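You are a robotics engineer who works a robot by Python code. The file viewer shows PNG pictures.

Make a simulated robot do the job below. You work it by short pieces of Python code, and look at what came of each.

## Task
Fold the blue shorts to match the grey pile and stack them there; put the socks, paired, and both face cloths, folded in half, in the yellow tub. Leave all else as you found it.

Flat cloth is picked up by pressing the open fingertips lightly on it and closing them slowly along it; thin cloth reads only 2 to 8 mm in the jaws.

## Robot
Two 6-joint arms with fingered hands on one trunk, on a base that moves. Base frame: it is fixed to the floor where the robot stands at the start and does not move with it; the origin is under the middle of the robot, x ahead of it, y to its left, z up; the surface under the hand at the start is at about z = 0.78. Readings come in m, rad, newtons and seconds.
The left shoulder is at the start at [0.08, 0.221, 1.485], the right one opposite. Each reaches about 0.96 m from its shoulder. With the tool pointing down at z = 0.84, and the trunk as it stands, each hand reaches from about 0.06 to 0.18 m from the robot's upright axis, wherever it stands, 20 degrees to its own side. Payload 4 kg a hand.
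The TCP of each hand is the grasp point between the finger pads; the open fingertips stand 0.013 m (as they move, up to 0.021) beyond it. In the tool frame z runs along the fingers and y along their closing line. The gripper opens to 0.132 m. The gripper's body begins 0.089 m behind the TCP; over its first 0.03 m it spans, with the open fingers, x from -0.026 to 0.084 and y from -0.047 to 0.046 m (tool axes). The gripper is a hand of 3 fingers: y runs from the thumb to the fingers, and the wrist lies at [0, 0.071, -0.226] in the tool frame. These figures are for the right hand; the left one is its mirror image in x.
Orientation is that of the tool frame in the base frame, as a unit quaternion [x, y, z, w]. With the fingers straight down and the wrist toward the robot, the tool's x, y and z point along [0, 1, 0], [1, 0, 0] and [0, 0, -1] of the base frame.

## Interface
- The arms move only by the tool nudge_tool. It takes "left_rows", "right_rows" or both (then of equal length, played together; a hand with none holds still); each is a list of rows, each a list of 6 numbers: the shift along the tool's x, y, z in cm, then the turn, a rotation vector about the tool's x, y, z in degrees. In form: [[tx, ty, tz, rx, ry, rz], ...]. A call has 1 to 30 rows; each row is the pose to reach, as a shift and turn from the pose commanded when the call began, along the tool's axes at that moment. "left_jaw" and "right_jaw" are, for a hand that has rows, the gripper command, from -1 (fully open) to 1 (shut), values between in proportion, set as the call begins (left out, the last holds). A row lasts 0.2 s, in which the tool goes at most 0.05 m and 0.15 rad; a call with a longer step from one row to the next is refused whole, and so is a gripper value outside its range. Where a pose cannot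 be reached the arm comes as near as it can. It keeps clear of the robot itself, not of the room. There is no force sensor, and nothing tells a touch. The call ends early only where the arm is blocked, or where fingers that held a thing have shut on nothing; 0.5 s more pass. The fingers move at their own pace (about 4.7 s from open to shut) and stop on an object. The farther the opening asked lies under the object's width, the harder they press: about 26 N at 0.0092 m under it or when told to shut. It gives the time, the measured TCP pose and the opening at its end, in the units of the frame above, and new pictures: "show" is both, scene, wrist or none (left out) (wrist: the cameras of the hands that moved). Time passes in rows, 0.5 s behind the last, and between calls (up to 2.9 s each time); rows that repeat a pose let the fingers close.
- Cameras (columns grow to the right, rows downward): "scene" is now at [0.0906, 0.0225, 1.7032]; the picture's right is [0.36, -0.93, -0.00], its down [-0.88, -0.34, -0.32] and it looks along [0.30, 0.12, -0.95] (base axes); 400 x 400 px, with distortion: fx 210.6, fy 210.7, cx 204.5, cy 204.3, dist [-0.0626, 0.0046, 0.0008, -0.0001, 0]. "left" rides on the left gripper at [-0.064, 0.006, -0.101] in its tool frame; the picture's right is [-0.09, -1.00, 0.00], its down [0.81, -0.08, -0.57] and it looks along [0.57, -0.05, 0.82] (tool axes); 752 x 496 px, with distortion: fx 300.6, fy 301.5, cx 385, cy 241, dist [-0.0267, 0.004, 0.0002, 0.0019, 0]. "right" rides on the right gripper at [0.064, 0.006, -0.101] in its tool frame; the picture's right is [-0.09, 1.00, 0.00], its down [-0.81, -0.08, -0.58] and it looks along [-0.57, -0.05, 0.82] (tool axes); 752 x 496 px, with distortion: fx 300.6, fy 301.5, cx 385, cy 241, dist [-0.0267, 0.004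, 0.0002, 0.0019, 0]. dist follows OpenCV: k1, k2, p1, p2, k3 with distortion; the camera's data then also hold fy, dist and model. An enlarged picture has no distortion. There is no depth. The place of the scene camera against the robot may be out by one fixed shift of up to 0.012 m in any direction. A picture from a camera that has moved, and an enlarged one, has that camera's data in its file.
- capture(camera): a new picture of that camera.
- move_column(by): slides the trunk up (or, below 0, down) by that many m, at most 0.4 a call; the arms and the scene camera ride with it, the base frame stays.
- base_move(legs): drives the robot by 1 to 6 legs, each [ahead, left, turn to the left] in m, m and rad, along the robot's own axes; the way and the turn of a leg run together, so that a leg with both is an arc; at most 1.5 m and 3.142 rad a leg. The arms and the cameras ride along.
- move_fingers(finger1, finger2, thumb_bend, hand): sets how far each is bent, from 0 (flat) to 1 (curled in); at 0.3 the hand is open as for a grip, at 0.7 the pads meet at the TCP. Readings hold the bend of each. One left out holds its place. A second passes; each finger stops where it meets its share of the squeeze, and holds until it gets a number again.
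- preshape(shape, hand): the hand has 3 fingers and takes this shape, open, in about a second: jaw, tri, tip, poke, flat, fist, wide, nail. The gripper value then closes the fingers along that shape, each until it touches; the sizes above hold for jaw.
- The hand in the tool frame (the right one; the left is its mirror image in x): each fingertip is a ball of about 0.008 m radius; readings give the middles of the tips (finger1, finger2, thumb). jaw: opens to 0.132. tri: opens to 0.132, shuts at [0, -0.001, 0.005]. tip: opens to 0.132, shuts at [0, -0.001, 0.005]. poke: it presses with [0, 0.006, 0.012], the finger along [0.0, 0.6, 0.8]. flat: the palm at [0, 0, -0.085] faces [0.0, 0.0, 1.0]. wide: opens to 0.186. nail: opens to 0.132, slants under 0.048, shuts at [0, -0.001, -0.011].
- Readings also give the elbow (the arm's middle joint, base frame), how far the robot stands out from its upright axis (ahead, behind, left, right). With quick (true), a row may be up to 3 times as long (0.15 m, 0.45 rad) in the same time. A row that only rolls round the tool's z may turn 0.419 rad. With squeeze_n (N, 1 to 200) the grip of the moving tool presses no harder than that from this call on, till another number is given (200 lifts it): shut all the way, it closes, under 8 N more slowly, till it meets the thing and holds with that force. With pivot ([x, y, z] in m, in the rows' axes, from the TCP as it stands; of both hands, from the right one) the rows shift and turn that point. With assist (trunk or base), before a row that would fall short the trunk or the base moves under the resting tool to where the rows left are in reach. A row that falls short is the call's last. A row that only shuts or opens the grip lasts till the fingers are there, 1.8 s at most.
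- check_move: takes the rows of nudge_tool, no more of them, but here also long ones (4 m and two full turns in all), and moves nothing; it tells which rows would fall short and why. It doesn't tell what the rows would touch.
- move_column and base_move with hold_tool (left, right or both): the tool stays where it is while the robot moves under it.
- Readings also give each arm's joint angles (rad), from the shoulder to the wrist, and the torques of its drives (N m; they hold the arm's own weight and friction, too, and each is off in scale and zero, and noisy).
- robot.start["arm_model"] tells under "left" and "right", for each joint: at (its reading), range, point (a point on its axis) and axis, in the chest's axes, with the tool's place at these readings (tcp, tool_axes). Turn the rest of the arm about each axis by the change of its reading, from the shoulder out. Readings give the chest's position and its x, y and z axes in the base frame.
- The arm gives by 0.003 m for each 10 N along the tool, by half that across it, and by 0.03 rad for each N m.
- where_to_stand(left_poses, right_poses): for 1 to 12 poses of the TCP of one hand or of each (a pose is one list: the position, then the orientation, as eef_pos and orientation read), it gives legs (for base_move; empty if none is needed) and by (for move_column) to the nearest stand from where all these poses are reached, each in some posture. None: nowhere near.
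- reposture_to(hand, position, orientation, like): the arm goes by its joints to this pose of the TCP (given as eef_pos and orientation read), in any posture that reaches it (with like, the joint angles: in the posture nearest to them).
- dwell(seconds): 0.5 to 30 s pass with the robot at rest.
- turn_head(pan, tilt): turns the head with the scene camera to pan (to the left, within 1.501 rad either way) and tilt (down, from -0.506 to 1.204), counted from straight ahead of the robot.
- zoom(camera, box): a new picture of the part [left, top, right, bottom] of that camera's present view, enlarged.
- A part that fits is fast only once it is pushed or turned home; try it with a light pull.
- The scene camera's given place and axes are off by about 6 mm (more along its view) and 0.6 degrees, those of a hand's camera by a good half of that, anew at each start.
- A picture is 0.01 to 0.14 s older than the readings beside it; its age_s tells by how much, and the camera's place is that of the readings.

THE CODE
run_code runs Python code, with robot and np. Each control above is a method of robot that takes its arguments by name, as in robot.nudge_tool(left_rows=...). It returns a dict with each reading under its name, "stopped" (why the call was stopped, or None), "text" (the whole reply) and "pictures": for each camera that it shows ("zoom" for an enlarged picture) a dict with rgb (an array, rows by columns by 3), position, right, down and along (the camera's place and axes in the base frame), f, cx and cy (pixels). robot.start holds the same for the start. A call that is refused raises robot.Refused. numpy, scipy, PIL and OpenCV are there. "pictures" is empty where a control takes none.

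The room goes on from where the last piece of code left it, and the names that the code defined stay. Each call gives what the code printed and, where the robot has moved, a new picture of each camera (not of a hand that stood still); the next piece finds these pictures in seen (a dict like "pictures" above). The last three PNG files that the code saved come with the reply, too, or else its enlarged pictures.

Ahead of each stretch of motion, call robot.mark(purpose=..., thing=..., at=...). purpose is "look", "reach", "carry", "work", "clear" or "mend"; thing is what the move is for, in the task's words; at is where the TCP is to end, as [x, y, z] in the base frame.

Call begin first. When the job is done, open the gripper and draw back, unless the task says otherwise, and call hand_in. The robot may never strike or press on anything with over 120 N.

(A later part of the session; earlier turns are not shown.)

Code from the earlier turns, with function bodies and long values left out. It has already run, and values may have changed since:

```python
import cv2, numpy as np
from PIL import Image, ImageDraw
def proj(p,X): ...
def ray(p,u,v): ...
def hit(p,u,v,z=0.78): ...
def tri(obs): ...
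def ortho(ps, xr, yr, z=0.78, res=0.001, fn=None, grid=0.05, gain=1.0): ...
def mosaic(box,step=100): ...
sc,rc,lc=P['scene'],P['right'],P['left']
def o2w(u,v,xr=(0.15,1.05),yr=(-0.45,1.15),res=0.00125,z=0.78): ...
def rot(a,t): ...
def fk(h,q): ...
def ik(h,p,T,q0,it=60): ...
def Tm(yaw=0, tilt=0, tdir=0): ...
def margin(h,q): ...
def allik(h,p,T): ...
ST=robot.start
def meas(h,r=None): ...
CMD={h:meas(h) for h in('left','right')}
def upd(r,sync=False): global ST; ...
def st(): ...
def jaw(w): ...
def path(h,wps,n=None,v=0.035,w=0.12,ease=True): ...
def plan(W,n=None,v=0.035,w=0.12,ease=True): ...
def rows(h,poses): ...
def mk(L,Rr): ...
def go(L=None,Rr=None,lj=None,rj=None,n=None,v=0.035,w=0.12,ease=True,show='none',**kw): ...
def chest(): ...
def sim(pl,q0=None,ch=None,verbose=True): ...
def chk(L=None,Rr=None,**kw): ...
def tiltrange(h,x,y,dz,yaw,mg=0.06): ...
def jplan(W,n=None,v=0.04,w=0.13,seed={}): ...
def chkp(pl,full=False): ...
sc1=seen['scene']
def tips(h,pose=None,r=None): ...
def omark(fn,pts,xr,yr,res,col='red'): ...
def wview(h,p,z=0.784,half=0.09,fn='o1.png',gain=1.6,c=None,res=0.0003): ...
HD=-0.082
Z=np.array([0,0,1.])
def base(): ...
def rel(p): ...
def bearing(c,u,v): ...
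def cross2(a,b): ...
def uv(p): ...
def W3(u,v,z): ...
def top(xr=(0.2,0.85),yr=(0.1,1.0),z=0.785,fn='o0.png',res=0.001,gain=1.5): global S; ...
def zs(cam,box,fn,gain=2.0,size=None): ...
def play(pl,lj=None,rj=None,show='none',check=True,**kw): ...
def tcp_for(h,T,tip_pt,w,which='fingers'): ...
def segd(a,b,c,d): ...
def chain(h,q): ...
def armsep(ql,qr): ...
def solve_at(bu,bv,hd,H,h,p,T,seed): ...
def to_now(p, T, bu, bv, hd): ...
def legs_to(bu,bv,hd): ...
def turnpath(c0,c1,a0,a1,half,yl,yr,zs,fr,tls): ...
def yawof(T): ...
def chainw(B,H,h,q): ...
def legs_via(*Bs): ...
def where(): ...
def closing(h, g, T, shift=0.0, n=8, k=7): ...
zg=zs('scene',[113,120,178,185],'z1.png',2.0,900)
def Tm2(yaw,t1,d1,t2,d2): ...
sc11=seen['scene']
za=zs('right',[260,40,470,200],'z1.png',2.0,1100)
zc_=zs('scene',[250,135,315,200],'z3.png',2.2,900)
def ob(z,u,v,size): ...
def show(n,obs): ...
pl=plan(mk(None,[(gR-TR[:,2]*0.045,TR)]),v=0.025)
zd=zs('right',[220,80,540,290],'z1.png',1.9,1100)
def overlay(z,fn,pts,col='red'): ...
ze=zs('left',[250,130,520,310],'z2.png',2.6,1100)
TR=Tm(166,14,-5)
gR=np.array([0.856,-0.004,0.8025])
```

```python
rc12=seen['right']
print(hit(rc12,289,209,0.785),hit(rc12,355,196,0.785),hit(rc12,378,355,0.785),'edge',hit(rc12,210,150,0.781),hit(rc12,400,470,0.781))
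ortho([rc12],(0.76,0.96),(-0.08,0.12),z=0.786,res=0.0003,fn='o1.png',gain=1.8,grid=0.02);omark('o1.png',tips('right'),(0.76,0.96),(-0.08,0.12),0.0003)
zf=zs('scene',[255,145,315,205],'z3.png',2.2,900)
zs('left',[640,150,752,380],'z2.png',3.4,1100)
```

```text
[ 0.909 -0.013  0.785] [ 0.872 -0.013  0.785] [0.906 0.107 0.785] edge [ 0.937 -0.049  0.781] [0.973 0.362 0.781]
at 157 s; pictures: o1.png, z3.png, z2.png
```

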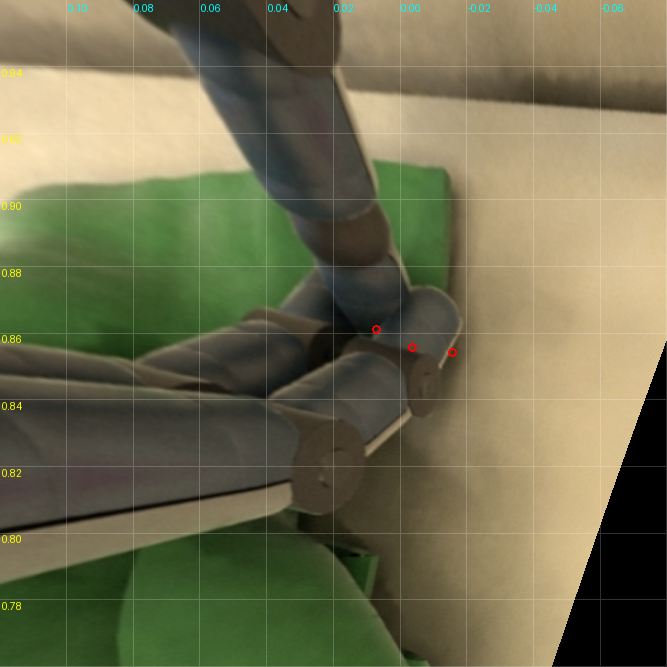

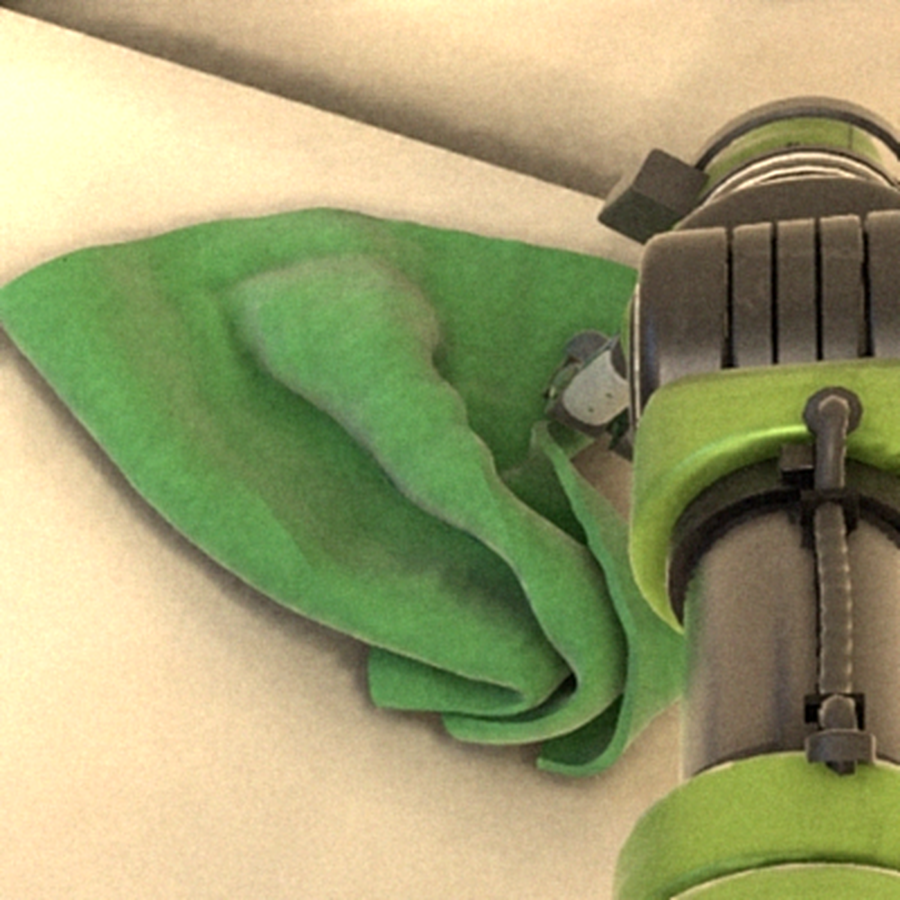

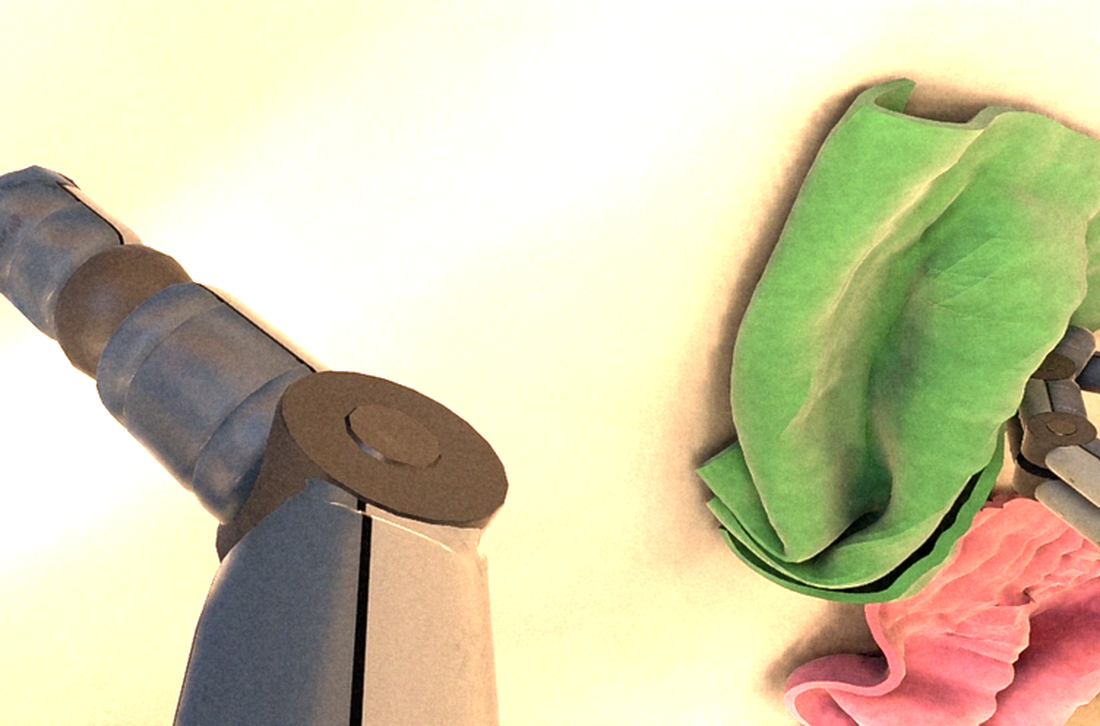

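```python
def signcorners(p):
    a=p['rgb'].astype(int);m=((a[...,2]>a[...,0]+18)&(a[...,2]>a[...,1]+12)).astype(np.uint8);m[112:]=0
    m=cv2.morphologyEx(m,cv2.MORPH_CLOSE,np.ones((5,5)));n,l,s,c=cv2.connectedComponentsWithStats(m);i=1+np.argmax(s[1:,4]);ys,xs=np.nonzero(l==i)
    return [(xs[k],ys[k]) for k in(np.argmin(xs+ys),np.argmax(xs-ys),np.argmax(xs+ys),np.argmin(xs-ys))]
vs=[sc,sc1,sc11,seen['scene']];cs=[signcorners(p) for p in vs];print(cs)
for k in range(4): show('sign',[(p,*c[k]) for p,c in zip(vs,cs)])
Bn=(*uv(base()[0]),np.degrees(ST['robot x, y, heading'][2]-HD))
for H in(1.485,1.44,1.41):
    for yw,tl in((135,6),(120,8),(100,10)):
        q,e=solve_at(*Bn,H,'right',[0.878,0.018,0.796],Tm(yw,tl,yw-90),ST['right_joint angles']);print(H,yw,tl,round(e,4),q.round(2))
```

```text
[[(np.int64(171), np.int64(17)), (np.int64(245), np.int64(38)), (np.int64(243), np.int64(51)), (np.int64(172), np.int64(29))], [(np.int64(288), np.int64(34)), (np.int64(349), np.int64(52)), (np.int64(349), np.int64(52)), (np.int64(283), np.int64(46))], [(np.int64(202), np.int64(49)), (np.int64(223), np.int64(54)), (np.int64(224), np.int64(55)), (np.int64(201), np.int64(60))], [(np.int64(198), np.int64(57)), (np.int64(217), np.int64(61)), (np.int64(218), np.int64(62)), (np.int64(198), np.int64(68))]]
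sign xyz [0.99  0.528 1.156] uv [0.944 0.608] res mm [2.4 1.6 1.1 2.1]
sign xyz [0.817 0.33  1.263] uv [0.787 0.395] res mm [165.1  19.3  80.9  88.6]
sign xyz [0.814 0.327 1.252] uv [0.785 0.393] res mm [170.1   8.5  82.2  90.6]
sign xyz [0.994 0.533 1.105] uv [0.947 0.612] res mm [1.7 3.9 3.5 0.2]
1.485 135 6 0.0428 [-0.1   0.69  0.    0.43 -0.6  -0.64 -1.94]
1.485 120 8 0.0395 [-0.12  0.65  0.    0.53 -0.68 -0.82 -1.66]
1.485 100 10 0.0525 [-0.14  0.89  0.    0.03 -0.85 -0.87 -1.1 ]
1.44 135 6 0.0029 [-0.1   0.86  0.    0.18 -0.79 -0.6  -1.74]
1.44 120 8 0.0088 [-0.12  0.93  0.    0.03 -0.9  -0.7  -1.39]
1.44 100 10 0.0253 [-0.14  0.92  0.    0.08 -0.85 -0.94 -1.13]
1.41 135 6 0.0 [-0.1   0.69  0.    0.61 -0.59 -0.81 -2.  ]
1.41 120 8 0.0 [-0.12  0.73  0.    0.54 -0.7  -0.92 -1.67]
1.41 100 10 0.0013 [-0.14  0.89  0.    0.21 -0.82 -1.02 -1.21]
at 157 s; pictures: none, as the robot has not moved
```

```python
TR=Tm(118,6,28);TL=Tm(136,6,46)
robot.mark(purpose='mend',thing='green face cloth',at=[0.884,0.021,0.796])
pl=plan(mk([(np.array([0.68,0.40,0.975]),Tm(133,8,0)),(np.array([0.80,0.215,0.975]),TL)],[(np.array([0.845,-0.002,0.85]),Tm(160,12,-5)),(np.array([0.865,0.018,0.93]),TR)]),v=0.04);chkp(pl)
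play(pl,lj=jaw(0.05),rj=jaw(0.036))
r=upd(robot.move_column(by=-0.09),True);where();st()
zl1=zs('left',[200,60,560,300],'z1.png',2.8,1100);zr1=zs('right',[200,80,560,320],'z2.png',1.9,1100)
overlay(zr1,'z2.png',tips('right',(np.array([0.884,0.0215,0.796]),TR)))
```

```text
left n 12 min margin 0.21 max err 0.0000 elbow z 1.11 max dq 0.12 q end [-0.39  0.41  0.    1.39  0.13 -1.11  2.79]
right n 12 min margin 0.43 max err 0.0002 elbow z 1.15 max dq 0.14 q end [-0.12  0.6   0.    0.96 -0.62 -1.2  -1.86]
left zmin 0.962 zmax 0.975
right zmin 0.804 zmax 0.930

base [0.143 0.284] -0.1 H 1.3951 L [0.781 0.28 ] 0.885 R [0.862 0.089] 0.84
left pos [0.801 0.215 0.885] err mm [0. 0. 0.] rot [0. 0. 0.] gap 0.049 q [-0.39  0.4   0.    1.42  0.13 -1.12  2.79] tq [-0.27, 12.87, 0.74, 5.14, 0.0, 0.46, -0.22]
right pos [0.866 0.018 0.84 ] err mm [0. 0. 0.] rot [0. 0. 0.] gap 0.0352 q [-0.12  0.58  0.    1.   -0.62 -1.22 -1.87] tq [0.53, 17.71, -1.02, 6.95, -0.02, 0.42, -0.05]
t 162.8 base [0.1656, 0.2714, -0.084] chest [0.1728, 0.272, 1.3951]
at 163 s; pictures: scene, right, left, z1.png, z2.png
```

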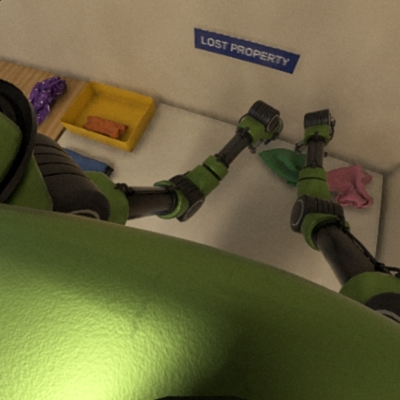

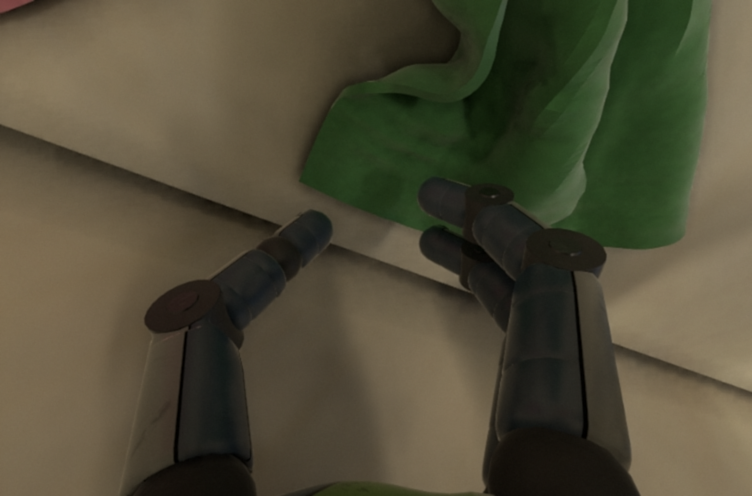

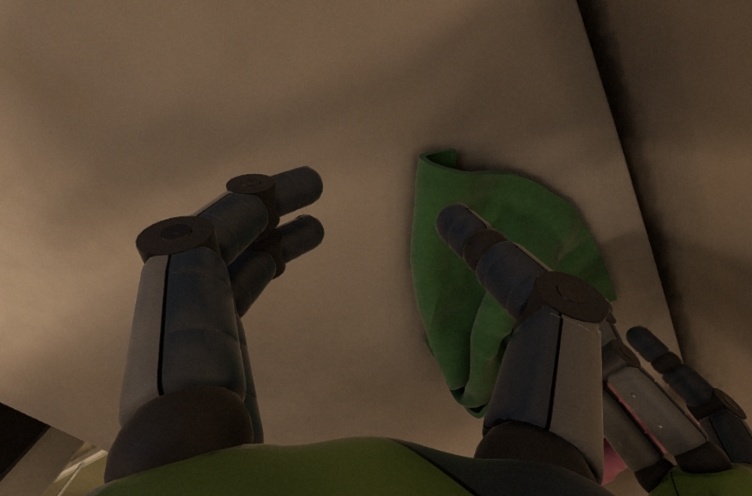

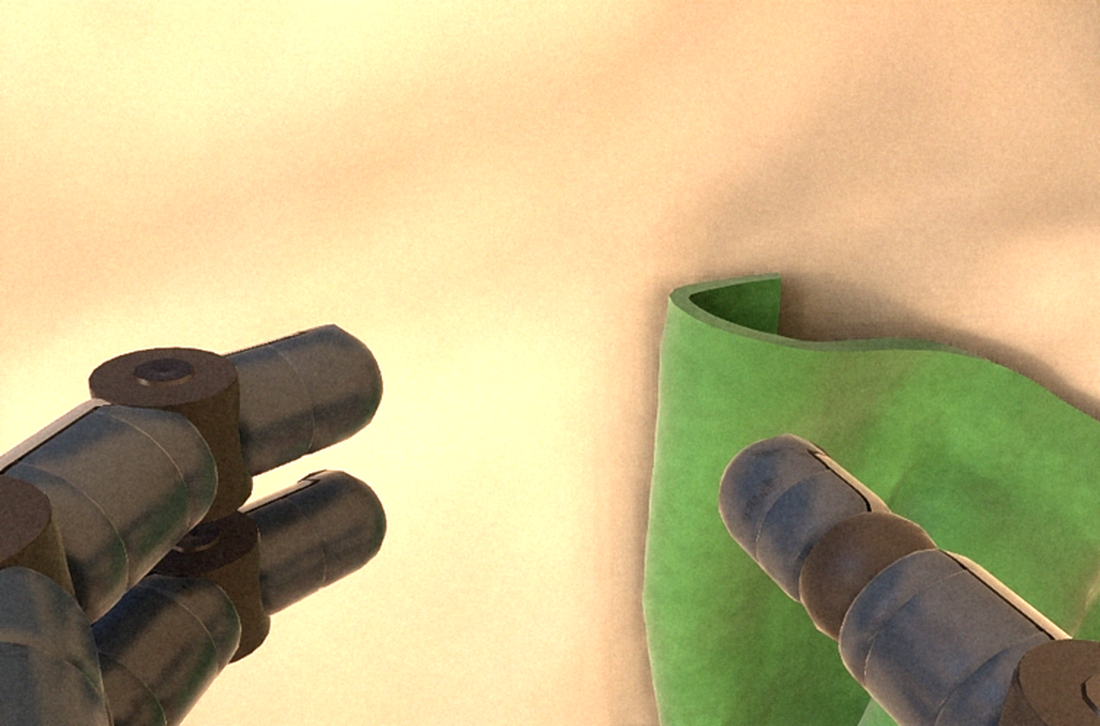

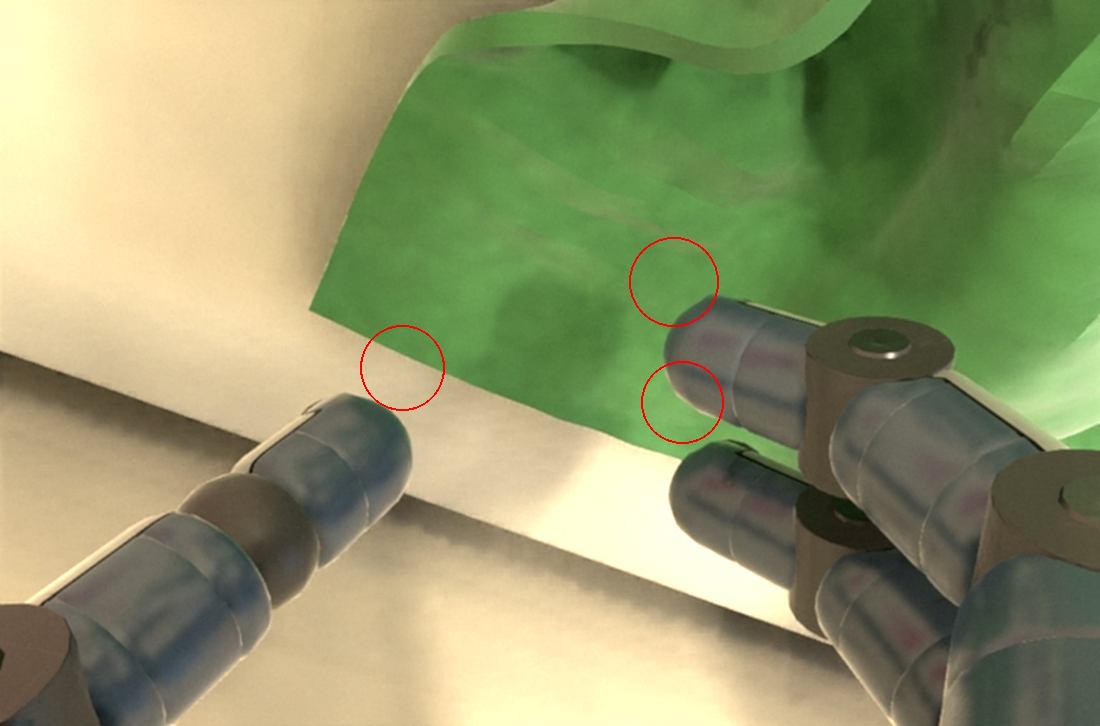

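```python
print('G2',hit(*ob(zr1,310,310,1100),0.786),hit(*ob(zr1,680,458,1100),0.786),hit(*ob(zr1,420,70,1100),0.786))
print('G1',hit(*ob(zl1,779,275,1100),0.783))
show('tip',[ob(zl1,672,297,1100),ob(zc_,93,305,900),ob(zg,96,442,900)])
wview('left',zl1,z=0.80,half=0.07,gain=2.8,c=np.array([0.83,0.17,0]),res=0.00025)
wview('right',zr1,z=0.786,half=0.07,gain=1.9,c=np.array([0.87,0.02,0]),res=0.00025,fn='o2.png')
```

```text
G2 [ 0.895 -0.021  0.786] [0.9   0.059 0.786] [ 0.846 -0.015  0.786]
G1 [0.846 0.192 0.783]
tip xyz [0.826 0.202 0.795] uv [0.806 0.269] res mm [4.4 3.2 4.1]
at 163 s; pictures: o1.png, o2.png
```

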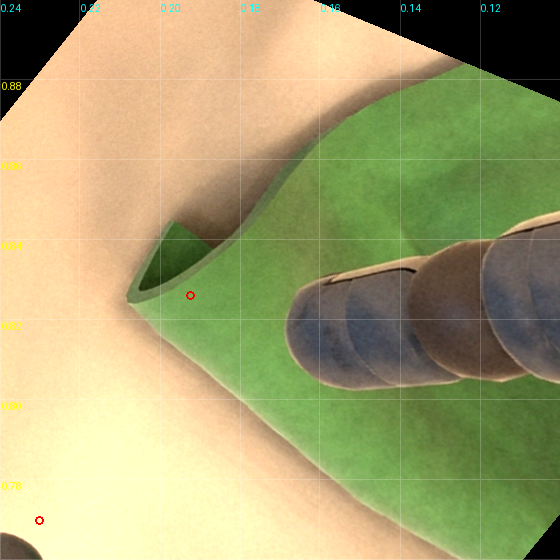

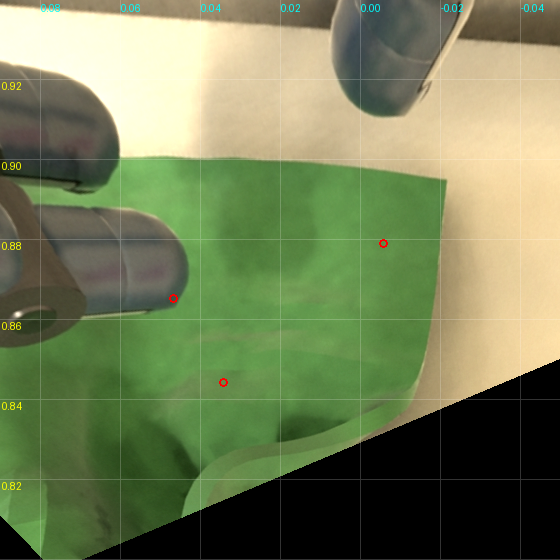

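```python
gR=np.array([0.869,0.016,0.7955]);gL=np.array([0.818,0.184,0.7958]);TR=Tm(119,4,29);TL=Tm(137,3,47)
robot.mark(purpose='reach',thing='green face cloth',at=list(gL))
pl=plan(mk([(gL+0.035*Z,TL),(gL,TL)],[(gR+0.02*Z,TR),(gR,TR)]),v=0.016);chkp(pl)
play(pl,lj=jaw(0.038),rj=jaw(0.038));st()
play({'left':[(gL,TL)]*2,'right':[(gR,TR)]*2},lj=1,rj=1);st();print(ST['left_fingertips'],ST['right_fingertips'])
```

```text
left n 8 min margin 0.19 max err 0.0001 elbow z 1.07 max dq 0.08 q end [-0.4   0.52  0.    0.96  0.18 -0.8   2.78]
right n 8 min margin 0.65 max err 0.0002 elbow z 1.11 max dq 0.05 q end [-0.13  0.68  0.    0.68 -0.68 -1.06 -1.76]
left zmin 0.796 zmax 0.880
right zmin 0.795 zmax 0.839

left pos [0.818 0.184 0.797] err mm [0.4 0.4 1. ] rot [ 0.1 -0.6  0.1] gap 0.0378 q [-0.41  0.51  0.    0.99  0.17 -0.8   2.79] tq [-0.43, 13.57, 0.37, 3.95, 0.04, 0.22, -0.22]
right pos [0.869 0.015 0.796] err mm [ 0.1 -0.5  0.9] rot [ 0.1 -0.  -0.5] gap 0.037 q [-0.12  0.66  0.    0.72 -0.67 -1.08 -1.77] tq [0.37, 16.8, -0.72, 4.75, -0.14, 0.11, -0.15]
t 164.9 base [0.1656, 0.2714, -0.084] chest [0.1715, 0.2723, 1.3954]
left pos [0.819 0.184 0.797] err mm [1.  0.1 1.2] rot [ 0.  -0.2  0. ] gap 0.0015 q [-0.41  0.52  0.    0.98  0.17 -0.81  2.79] tq [0.15, 12.03, 1.42, 3.89, -0.23, 0.06, -0.32]
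right pos [0.869 0.016 0.796] err mm [-0.3 -0.1  0.6] rot [ 0.1  0.1 -0.4] gap 0.0 q [-0.12  0.66  0.    0.72 -0.67 -1.08 -1.77] tq [1.18, 16.41, -0.54, 6.27, -0.38, 0.23, -0.07]
t 167.9 base [0.1656, 0.2714, -0.084] chest [0.1715, 0.2722, 1.3953]
[[-0.0117, 0.0036, 0.0046], [0.0116, 0.0035, 0.0055], [0.0003, -0.0126, 0.0035]] [[0.0118, 0.0027, 0.0051], [-0.013, 0.0045, 0.0046], [0.0002, -0.002, 0.0019]]
at 168 s; pictures: scene, right, left
```

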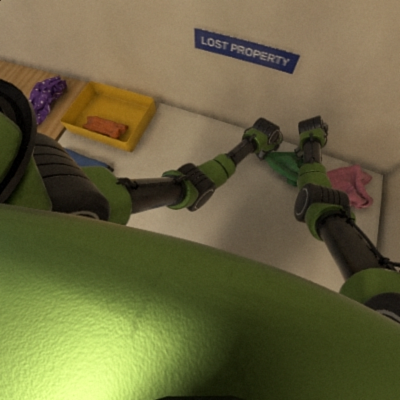

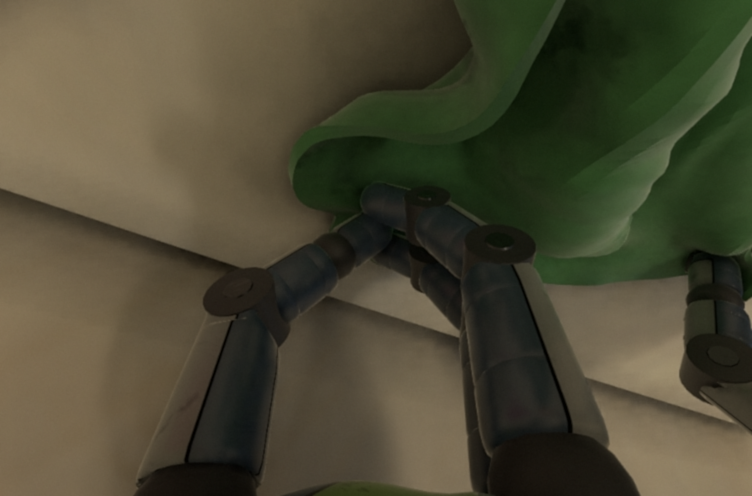

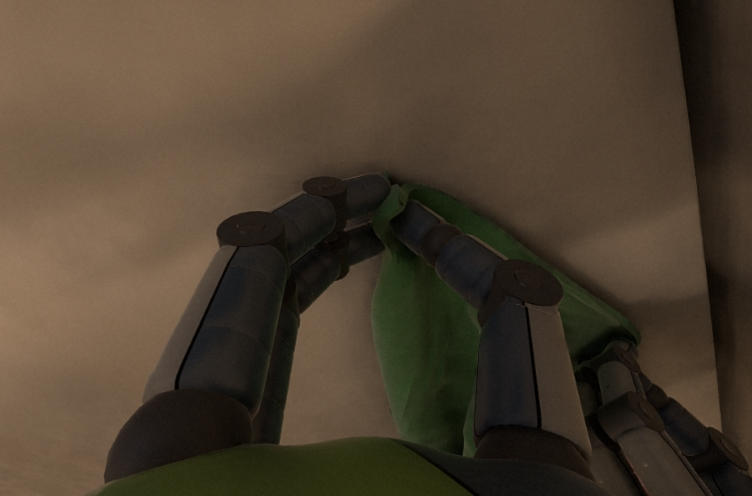

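```python
zr2=zs('right',[260,80,520,300],'z1.png',3.0,1100);zs('left',[520,280,752,440],'z2.png',3.2,1100);zs('scene',[270,130,330,190],'z3.png',2.4,900)
```

```text
at 168 s; pictures: z1.png, z2.png, z3.png
```

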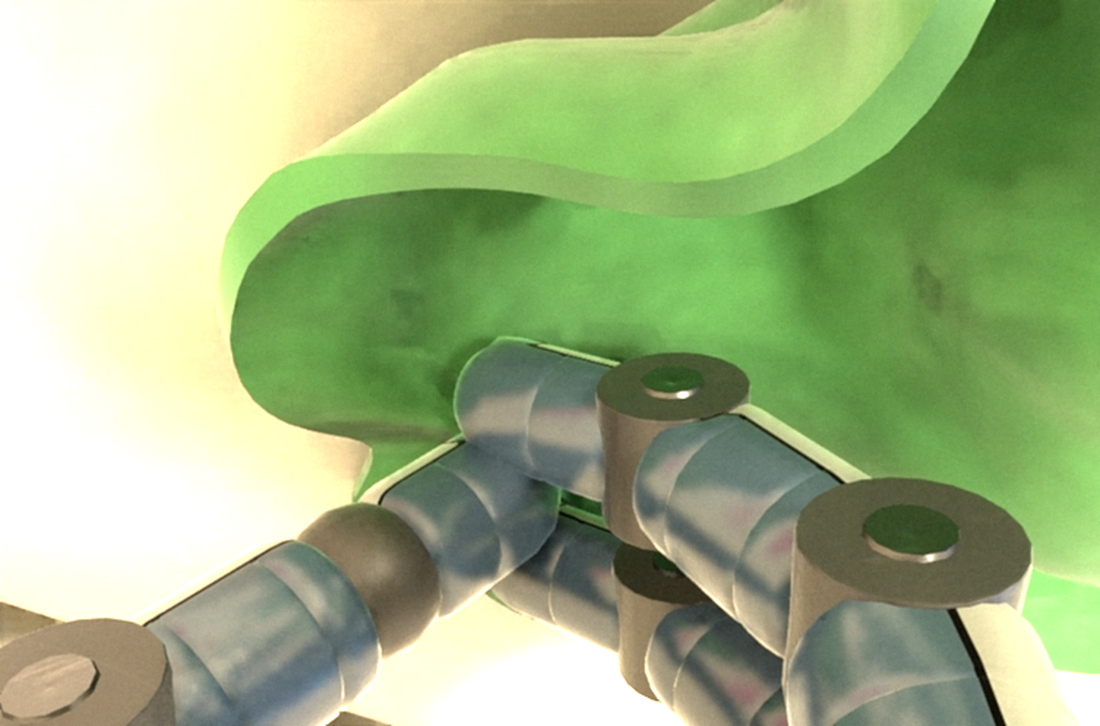

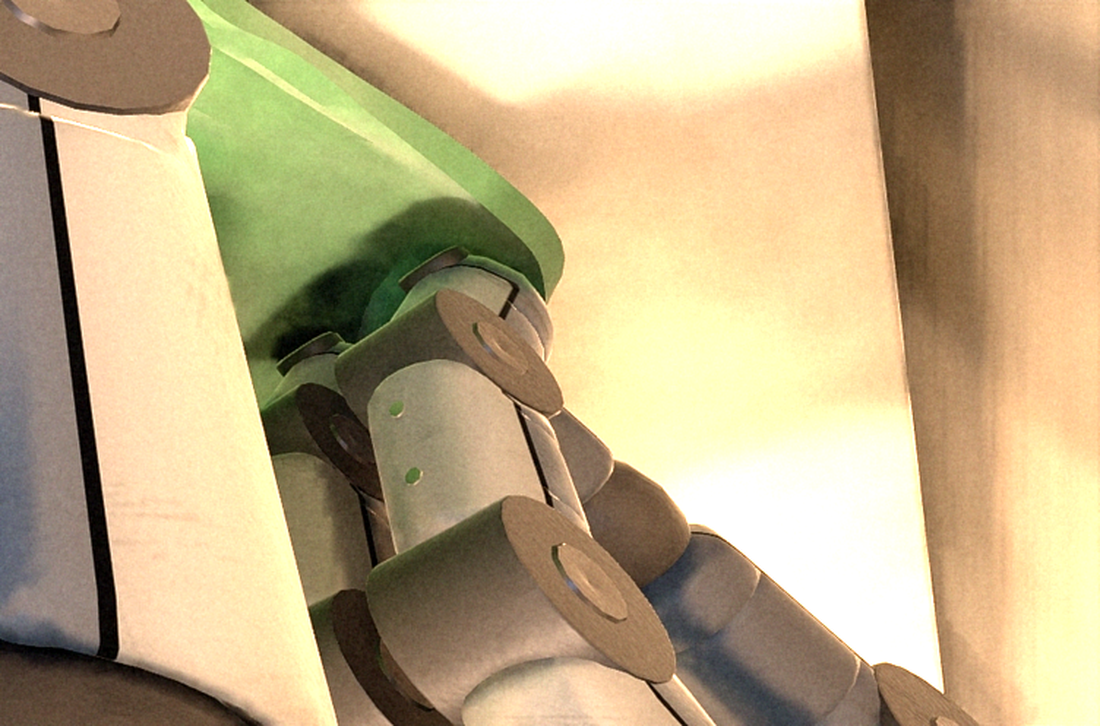

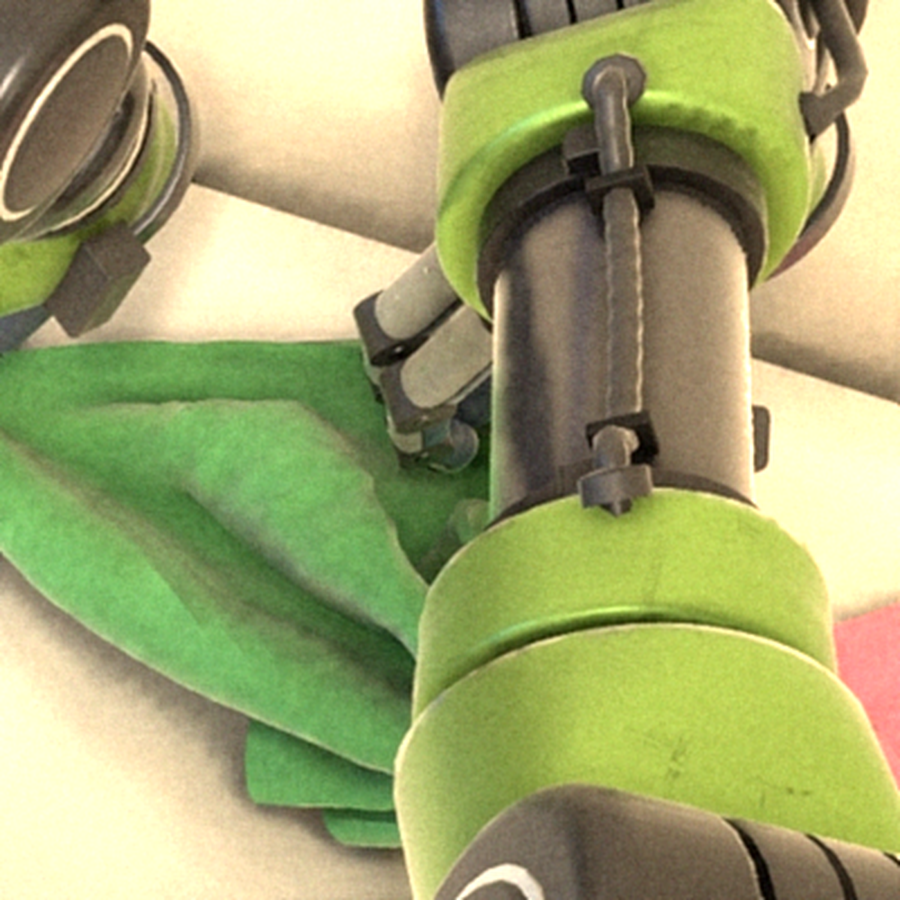

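```python
robot.mark(purpose='mend',thing='green face cloth',at=list(gR+0.035*Z))
go([(gL+[0.004,-0.010,0.008],TL),(gL+[0.008,-0.026,0.012],TL)],[(gR+0.02*Z,TR),(gR+[-0.012,0.01,0.035],TR)],rj=jaw(0.054),n=7);st()
zr1=zs('right',[200,60,560,300],'z2.png',1.9,1100)
wview('right',zr1,z=0.786,half=0.07,gain=1.9,c=np.array([0.86,0.02,0]),res=0.00025,fn='o2.png')
```

```text
left pos [0.826 0.158 0.807] err mm [ 0.   0.2 -0.9] rot [ 0.4 -0.1 -0.1] gap 0.0017 q [-0.44  0.58  0.    0.9   0.14 -0.79  2.84] tq [-0.17, 15.27, 0.79, 5.04, 0.06, 0.64, -0.2]
right pos [0.856 0.026 0.83 ] err mm [-0.6 -0.3 -0.8] rot [ 0.   0.1 -0.5] gap 0.0538 q [-0.14  0.58  0.    0.97 -0.64 -1.23 -1.86] tq [0.4, 17.31, -0.58, 7.6, -0.02, 0.28, -0.24]
t 169.8 base [0.1656, 0.2714, -0.084] chest [0.1724, 0.2719, 1.3953]
at 170 s; pictures: scene, right, left, z2.png, o2.png
```

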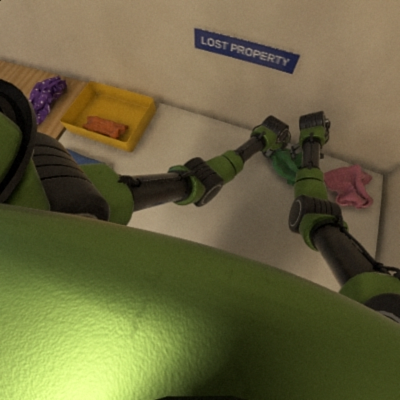

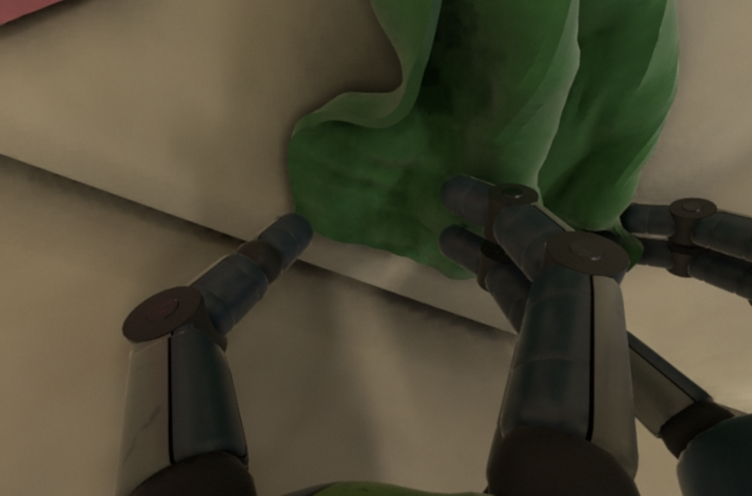

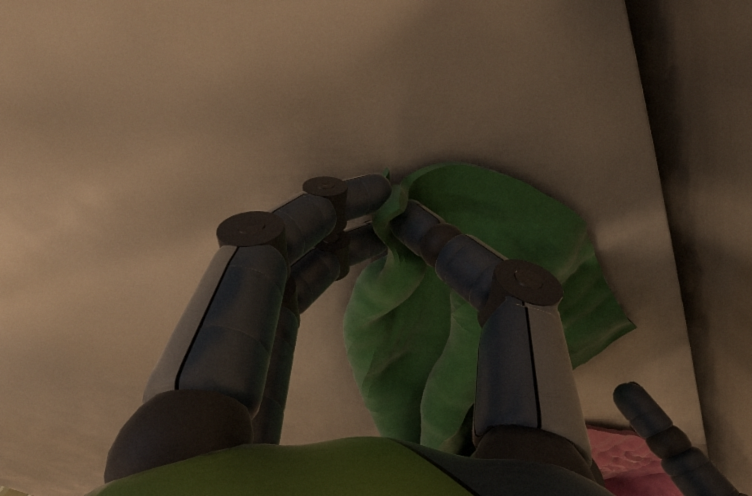

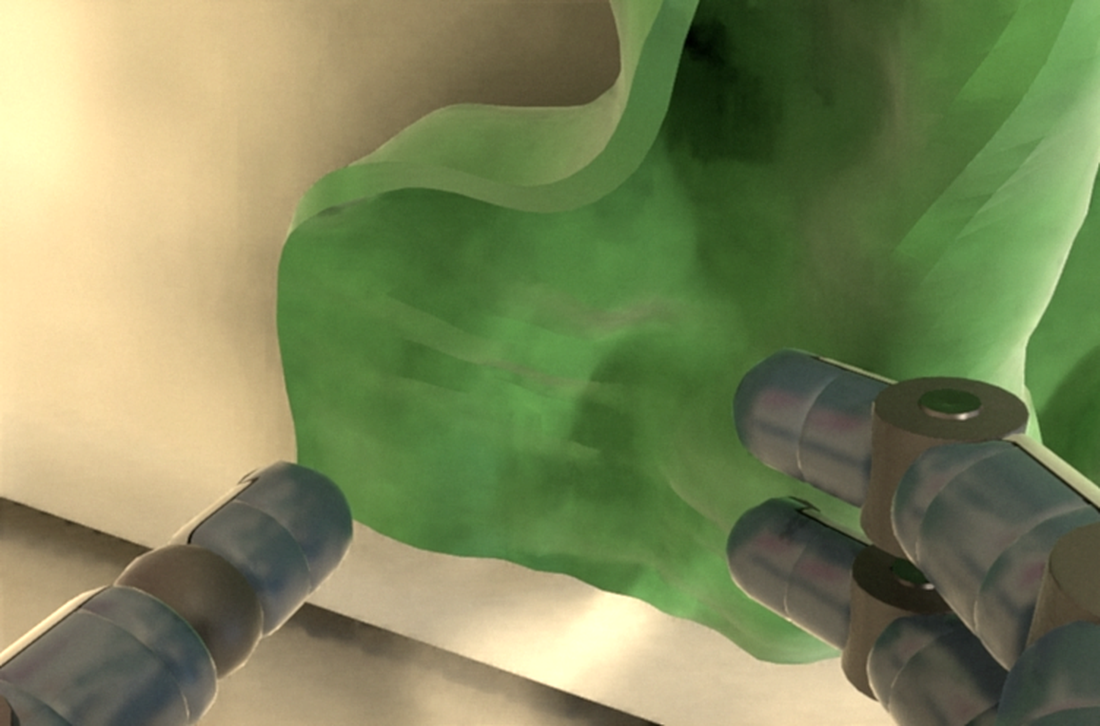

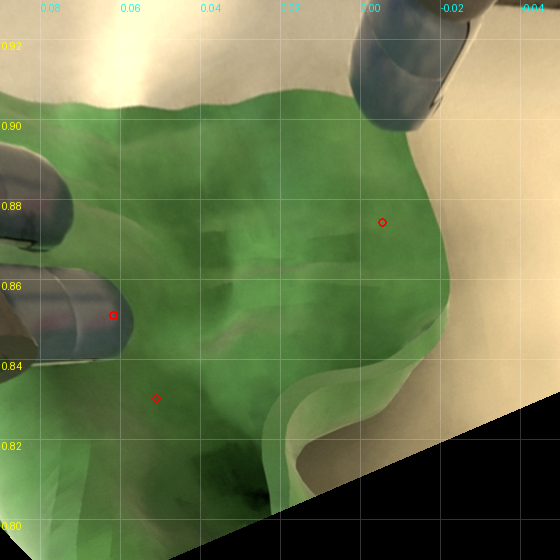

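```python
TR=Tm(117,2,27);gR=np.array([0.872,0.031,0.7932])
pl=plan(mk(None,[(gR+0.018*Z,TR),(gR,TR)]),v=0.014);chkp(pl)
play(pl);st()
play({'right':[(gR,TR)]*2},rj=1);st();print(ST['right_fingertips'])
```

```text
right n 5 min margin 0.46 max err 0.0001 elbow z 1.11 max dq 0.14 q end [-0.16  0.78  0.    0.5  -0.73 -1.06 -1.66]
right zmin 0.793 zmax 0.827

left pos [0.825 0.159 0.807] err mm [-0.8  0.6 -0.4] rot [ 0.3 -0.1  0. ] gap 0.0017 q [-0.44  0.58  0.    0.9   0.14 -0.79  2.83] tq [-0.21, 15.48, 0.72, 5.0, 0.01, 0.49, -0.21]
right pos [0.873 0.031 0.796] err mm [ 0.5 -0.2  2.6] rot [ 0.3  0.2 -0. ] gap 0.0541 q [-0.16  0.75  0.    0.56 -0.71 -1.09 -1.69] tq [1.71, 16.27, -0.52, 3.72, 0.06, 0.53, 0.08]
t 171.2 base [0.1656, 0.2714, -0.084] chest [0.1708, 0.2725, 1.3954]
left pos [0.826 0.158 0.807] err mm [ 0.   0.4 -0.5] rot [ 0.3 -0.1  0. ] gap 0.0017 q [-0.44  0.58  0.    0.9   0.14 -0.79  2.83] tq [-0.04, 14.66, 0.6, 4.84, -0.09, 0.37, -0.08]
right pos [0.874 0.032 0.795] err mm [1.8 0.5 2.1] rot [ 0.1 -0.1 -0. ] gap 0.004 q [-0.16  0.75  0.    0.56 -0.71 -1.09 -1.68] tq [1.27, 15.92, -1.12, 3.91, -0.18, 0.25, -0.1]
t 174.5 base [0.1656, 0.2714, -0.084] chest [0.1717, 0.2724, 1.3953]
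[[0.0123, 0.008, 0.0043], [-0.0121, 0.0098, 0.005], [0.0006, -0.0088, 0.0027]]
at 175 s; pictures: scene, right
```

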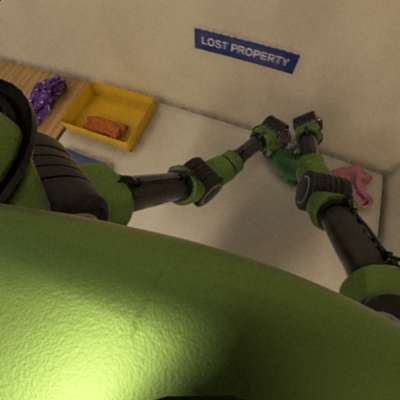

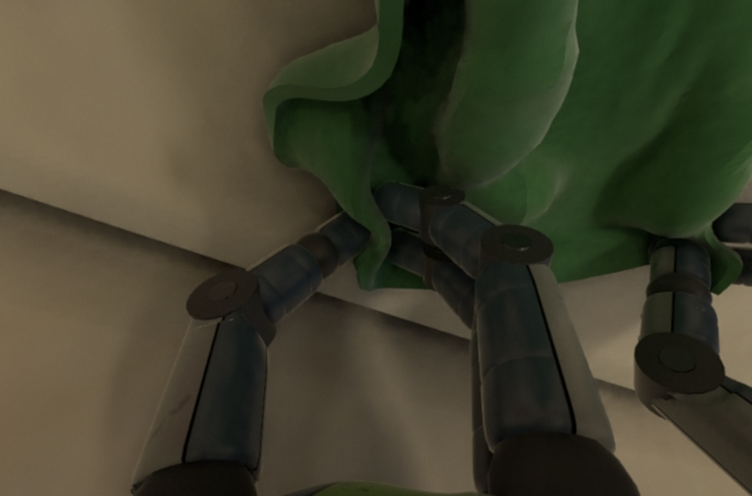

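```python
robot.mark(purpose='work',thing='green face cloth',at=list(W3(0.46,0.30,1.09)))
go([(CMD['left'][0]+[-0.012,0.004,0.02],TL)],[(gR+[-0.016,0,0.032],TR)],n=3)
r=upd(robot.move_column(by=0.19),True);where()
c0=(CMD['left'][0]+CMD['right'][0])/2;d0=CMD['left'][0]-CMD['right'][0];a0=np.degrees(np.arctan2(d0[1],d0[0]));print(a0,np.linalg.norm(d0))
def pairpose(c,a,half,yl,yr,tl,td=-5):
    d=np.array([np.cos(np.radians(a)),np.sin(np.radians(a)),0]);c=np.asarray(c)
    return (c+half*d,Tm(yl,tl,td)),(c-half*d,Tm(yr,tl,td))
ws=[pairpose(W3(0.74,0.19,1.07),102,0.071,132,115,8),pairpose(W3(0.60,0.25,1.09),92,0.073,126,112,14),pairpose(W3(0.49,0.28,1.09),85,0.074,122,110,18)]
pl=plan(mk([w[0] for w in ws],[w[1] for w in ws]),v=0.035);chkp(pl)
```

```text
base [0.143 0.284] -0.1 H 1.5852 L [0.798 0.229] 1.016 R [0.85  0.102] 1.014
107.66999537891034 0.1374025472835202
left n 13 min margin 0.16 max err 0.0000 elbow z 1.21 max dq 0.20 q end [-0.54 -0.54  0.    2.36  0.17 -0.92  2.62]
right n 13 min margin 0.07 max err 0.0001 elbow z 1.21 max dq 0.23 q end [-0.89 -0.28  0.    2.2  -0.93 -1.93 -1.35]
left zmin 1.025 zmax 1.090
right zmin 1.023 zmax 1.090
at 179 s; pictures: scene, right, left
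```

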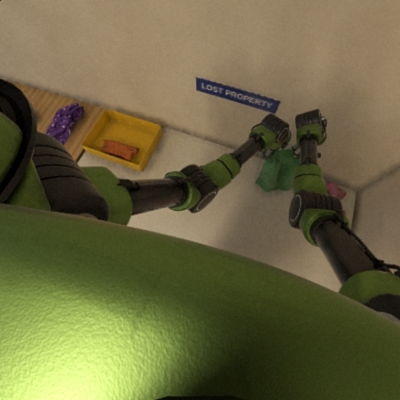

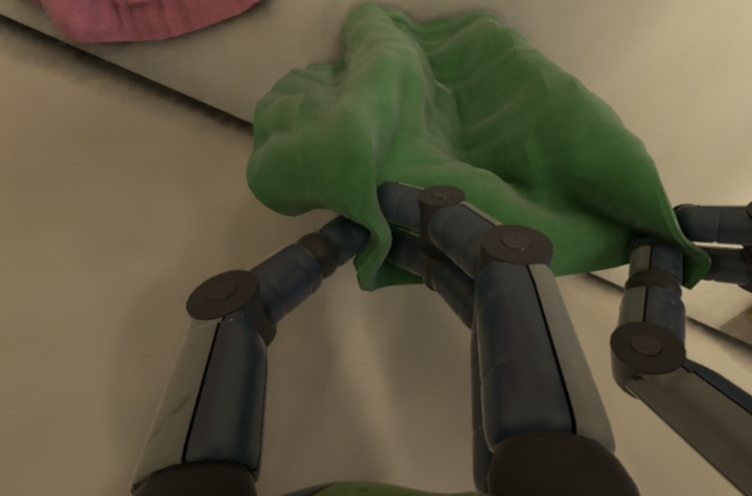

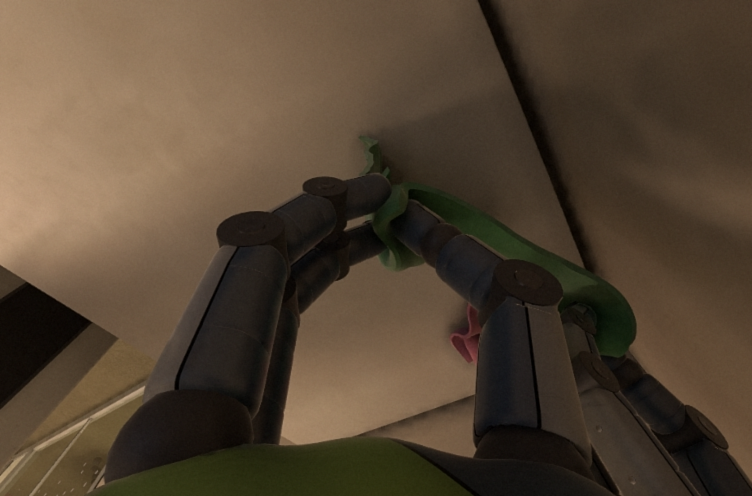

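```python
play(pl);st()
B6=(-0.02,0.42,0)
r=upd(robot.base_move(legs=legs_via(B6)),True);where()
zs('scene',[170,170,290,290],'z3.png',2.2,900)
```

```text
left pos [0.517 0.312 1.091] err mm [-0.3 -0.4  0.8] rot [-0.  -0.3 -0.1] gap 0.0017 q [-0.56 -0.54  0.    2.36  0.15 -0.92  2.64] tq [-0.65, 0.2, 0.45, 4.43, -0.14, 0.67, -0.18]
right pos [0.505 0.166 1.089] err mm [-0.1  1.  -1.4] rot [-0.5 -0.1 -0. ] gap 0.0036 q [-0.9  -0.28  0.    2.2  -0.94 -1.94 -1.35] tq [1.32, 1.79, -0.74, 6.7, -0.37, 0.44, 0.04]
t 185.2 base [0.1656, 0.2714, -0.084] chest [0.1686, 0.2732, 1.5851]
base [-0.019  0.42 ] 0.4 H 1.585 L [0.327 0.489] 1.09 R [0.327 0.342] 1.088
at 188 s; pictures: scene, right, left, z3.png
```

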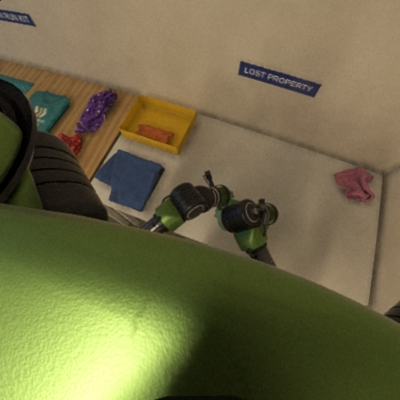

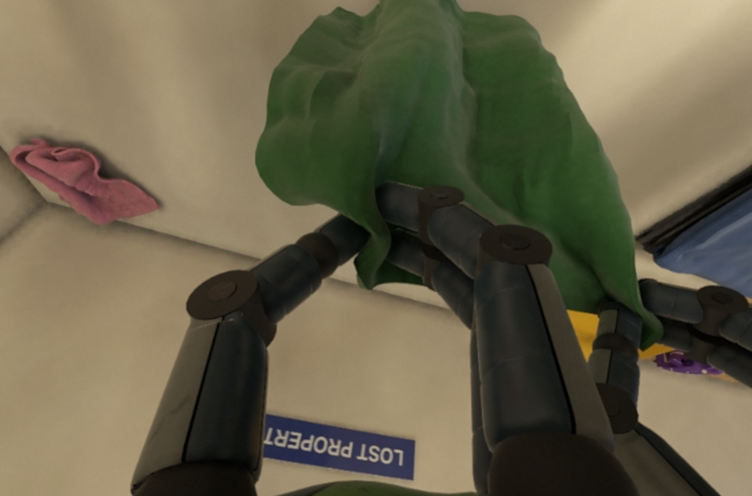

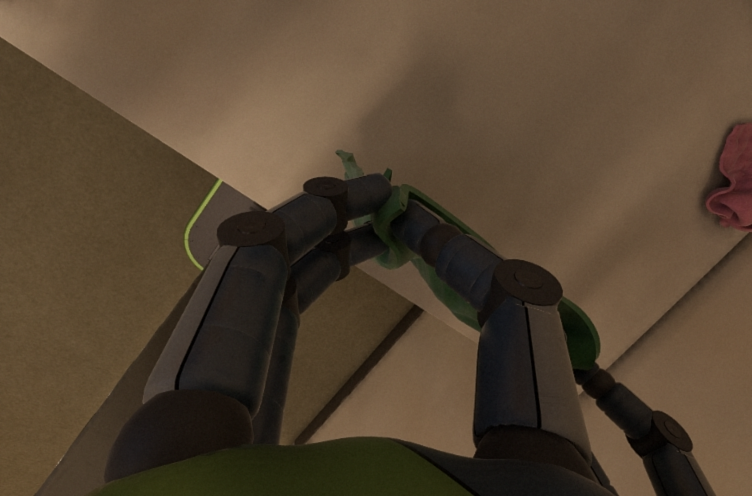

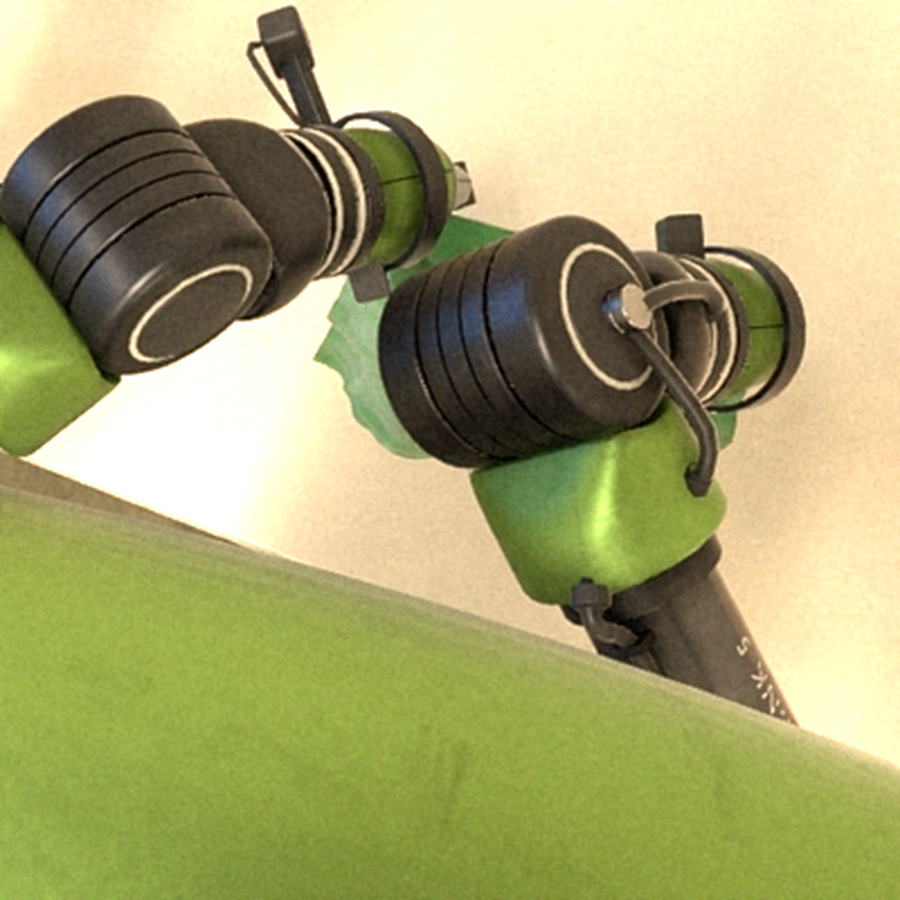

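```python
prof=[(0.275,1.06,17),(0.275,1.02,14),(0.32,0.972,12),(0.41,0.895,10),(0.515,0.812,8)]
ws=[pairpose(W3(u,0.415,z),85,0.075,122,110,t) for u,z,t in prof]
pl=plan(mk([w[0] for w in ws],[w[1] for w in ws]),v=0.022);chkp(pl)
robot.mark(purpose='work',thing='green face cloth',at=list(ws[-1][0][0]))
play(pl);st()
_=top(xr=(0.2,0.7),yr=(0.1,0.7),z=0.785,res=0.0007)
```

```text
left n 21 min margin 0.20 max err 0.0002 elbow z 1.21 max dq 0.13 q end [-0.24  0.2   0.    0.87  0.86 -0.54  1.77]
right n 21 min margin 0.01 max err 0.0001 elbow z 1.21 max dq 0.18 q end [-0.48  0.42  0.    0.54 -0.89 -1.09 -0.99]
left zmin 0.812 zmax 1.088
right zmin 0.812 zmax 1.087

left pos [0.553 0.447 0.812] err mm [-0.8  0.5  0.5] rot [-0.3 -0.2 -0.1] gap 0.0017 q [-0.24  0.18  0.    0.91  0.85 -0.55  1.79] tq [0.15, 9.12, 0.84, 3.74, 0.1, 0.48, -0.41]
right pos [0.54  0.297 0.812] err mm [-0.4  0.7  0.1] rot [0.1 0.1 0.1] gap 0.0036 q [-0.48  0.38  0.    0.61 -0.88 -1.11 -1.01] tq [1.23, 13.29, -0.6, 4.58, -0.45, -0.23, -0.12]
t 196.2 base [0.0159, 0.4197, -0.075] chest [0.0187, 0.4204, 1.5851]
at 196 s; pictures: scene, right, left, o0.png
```

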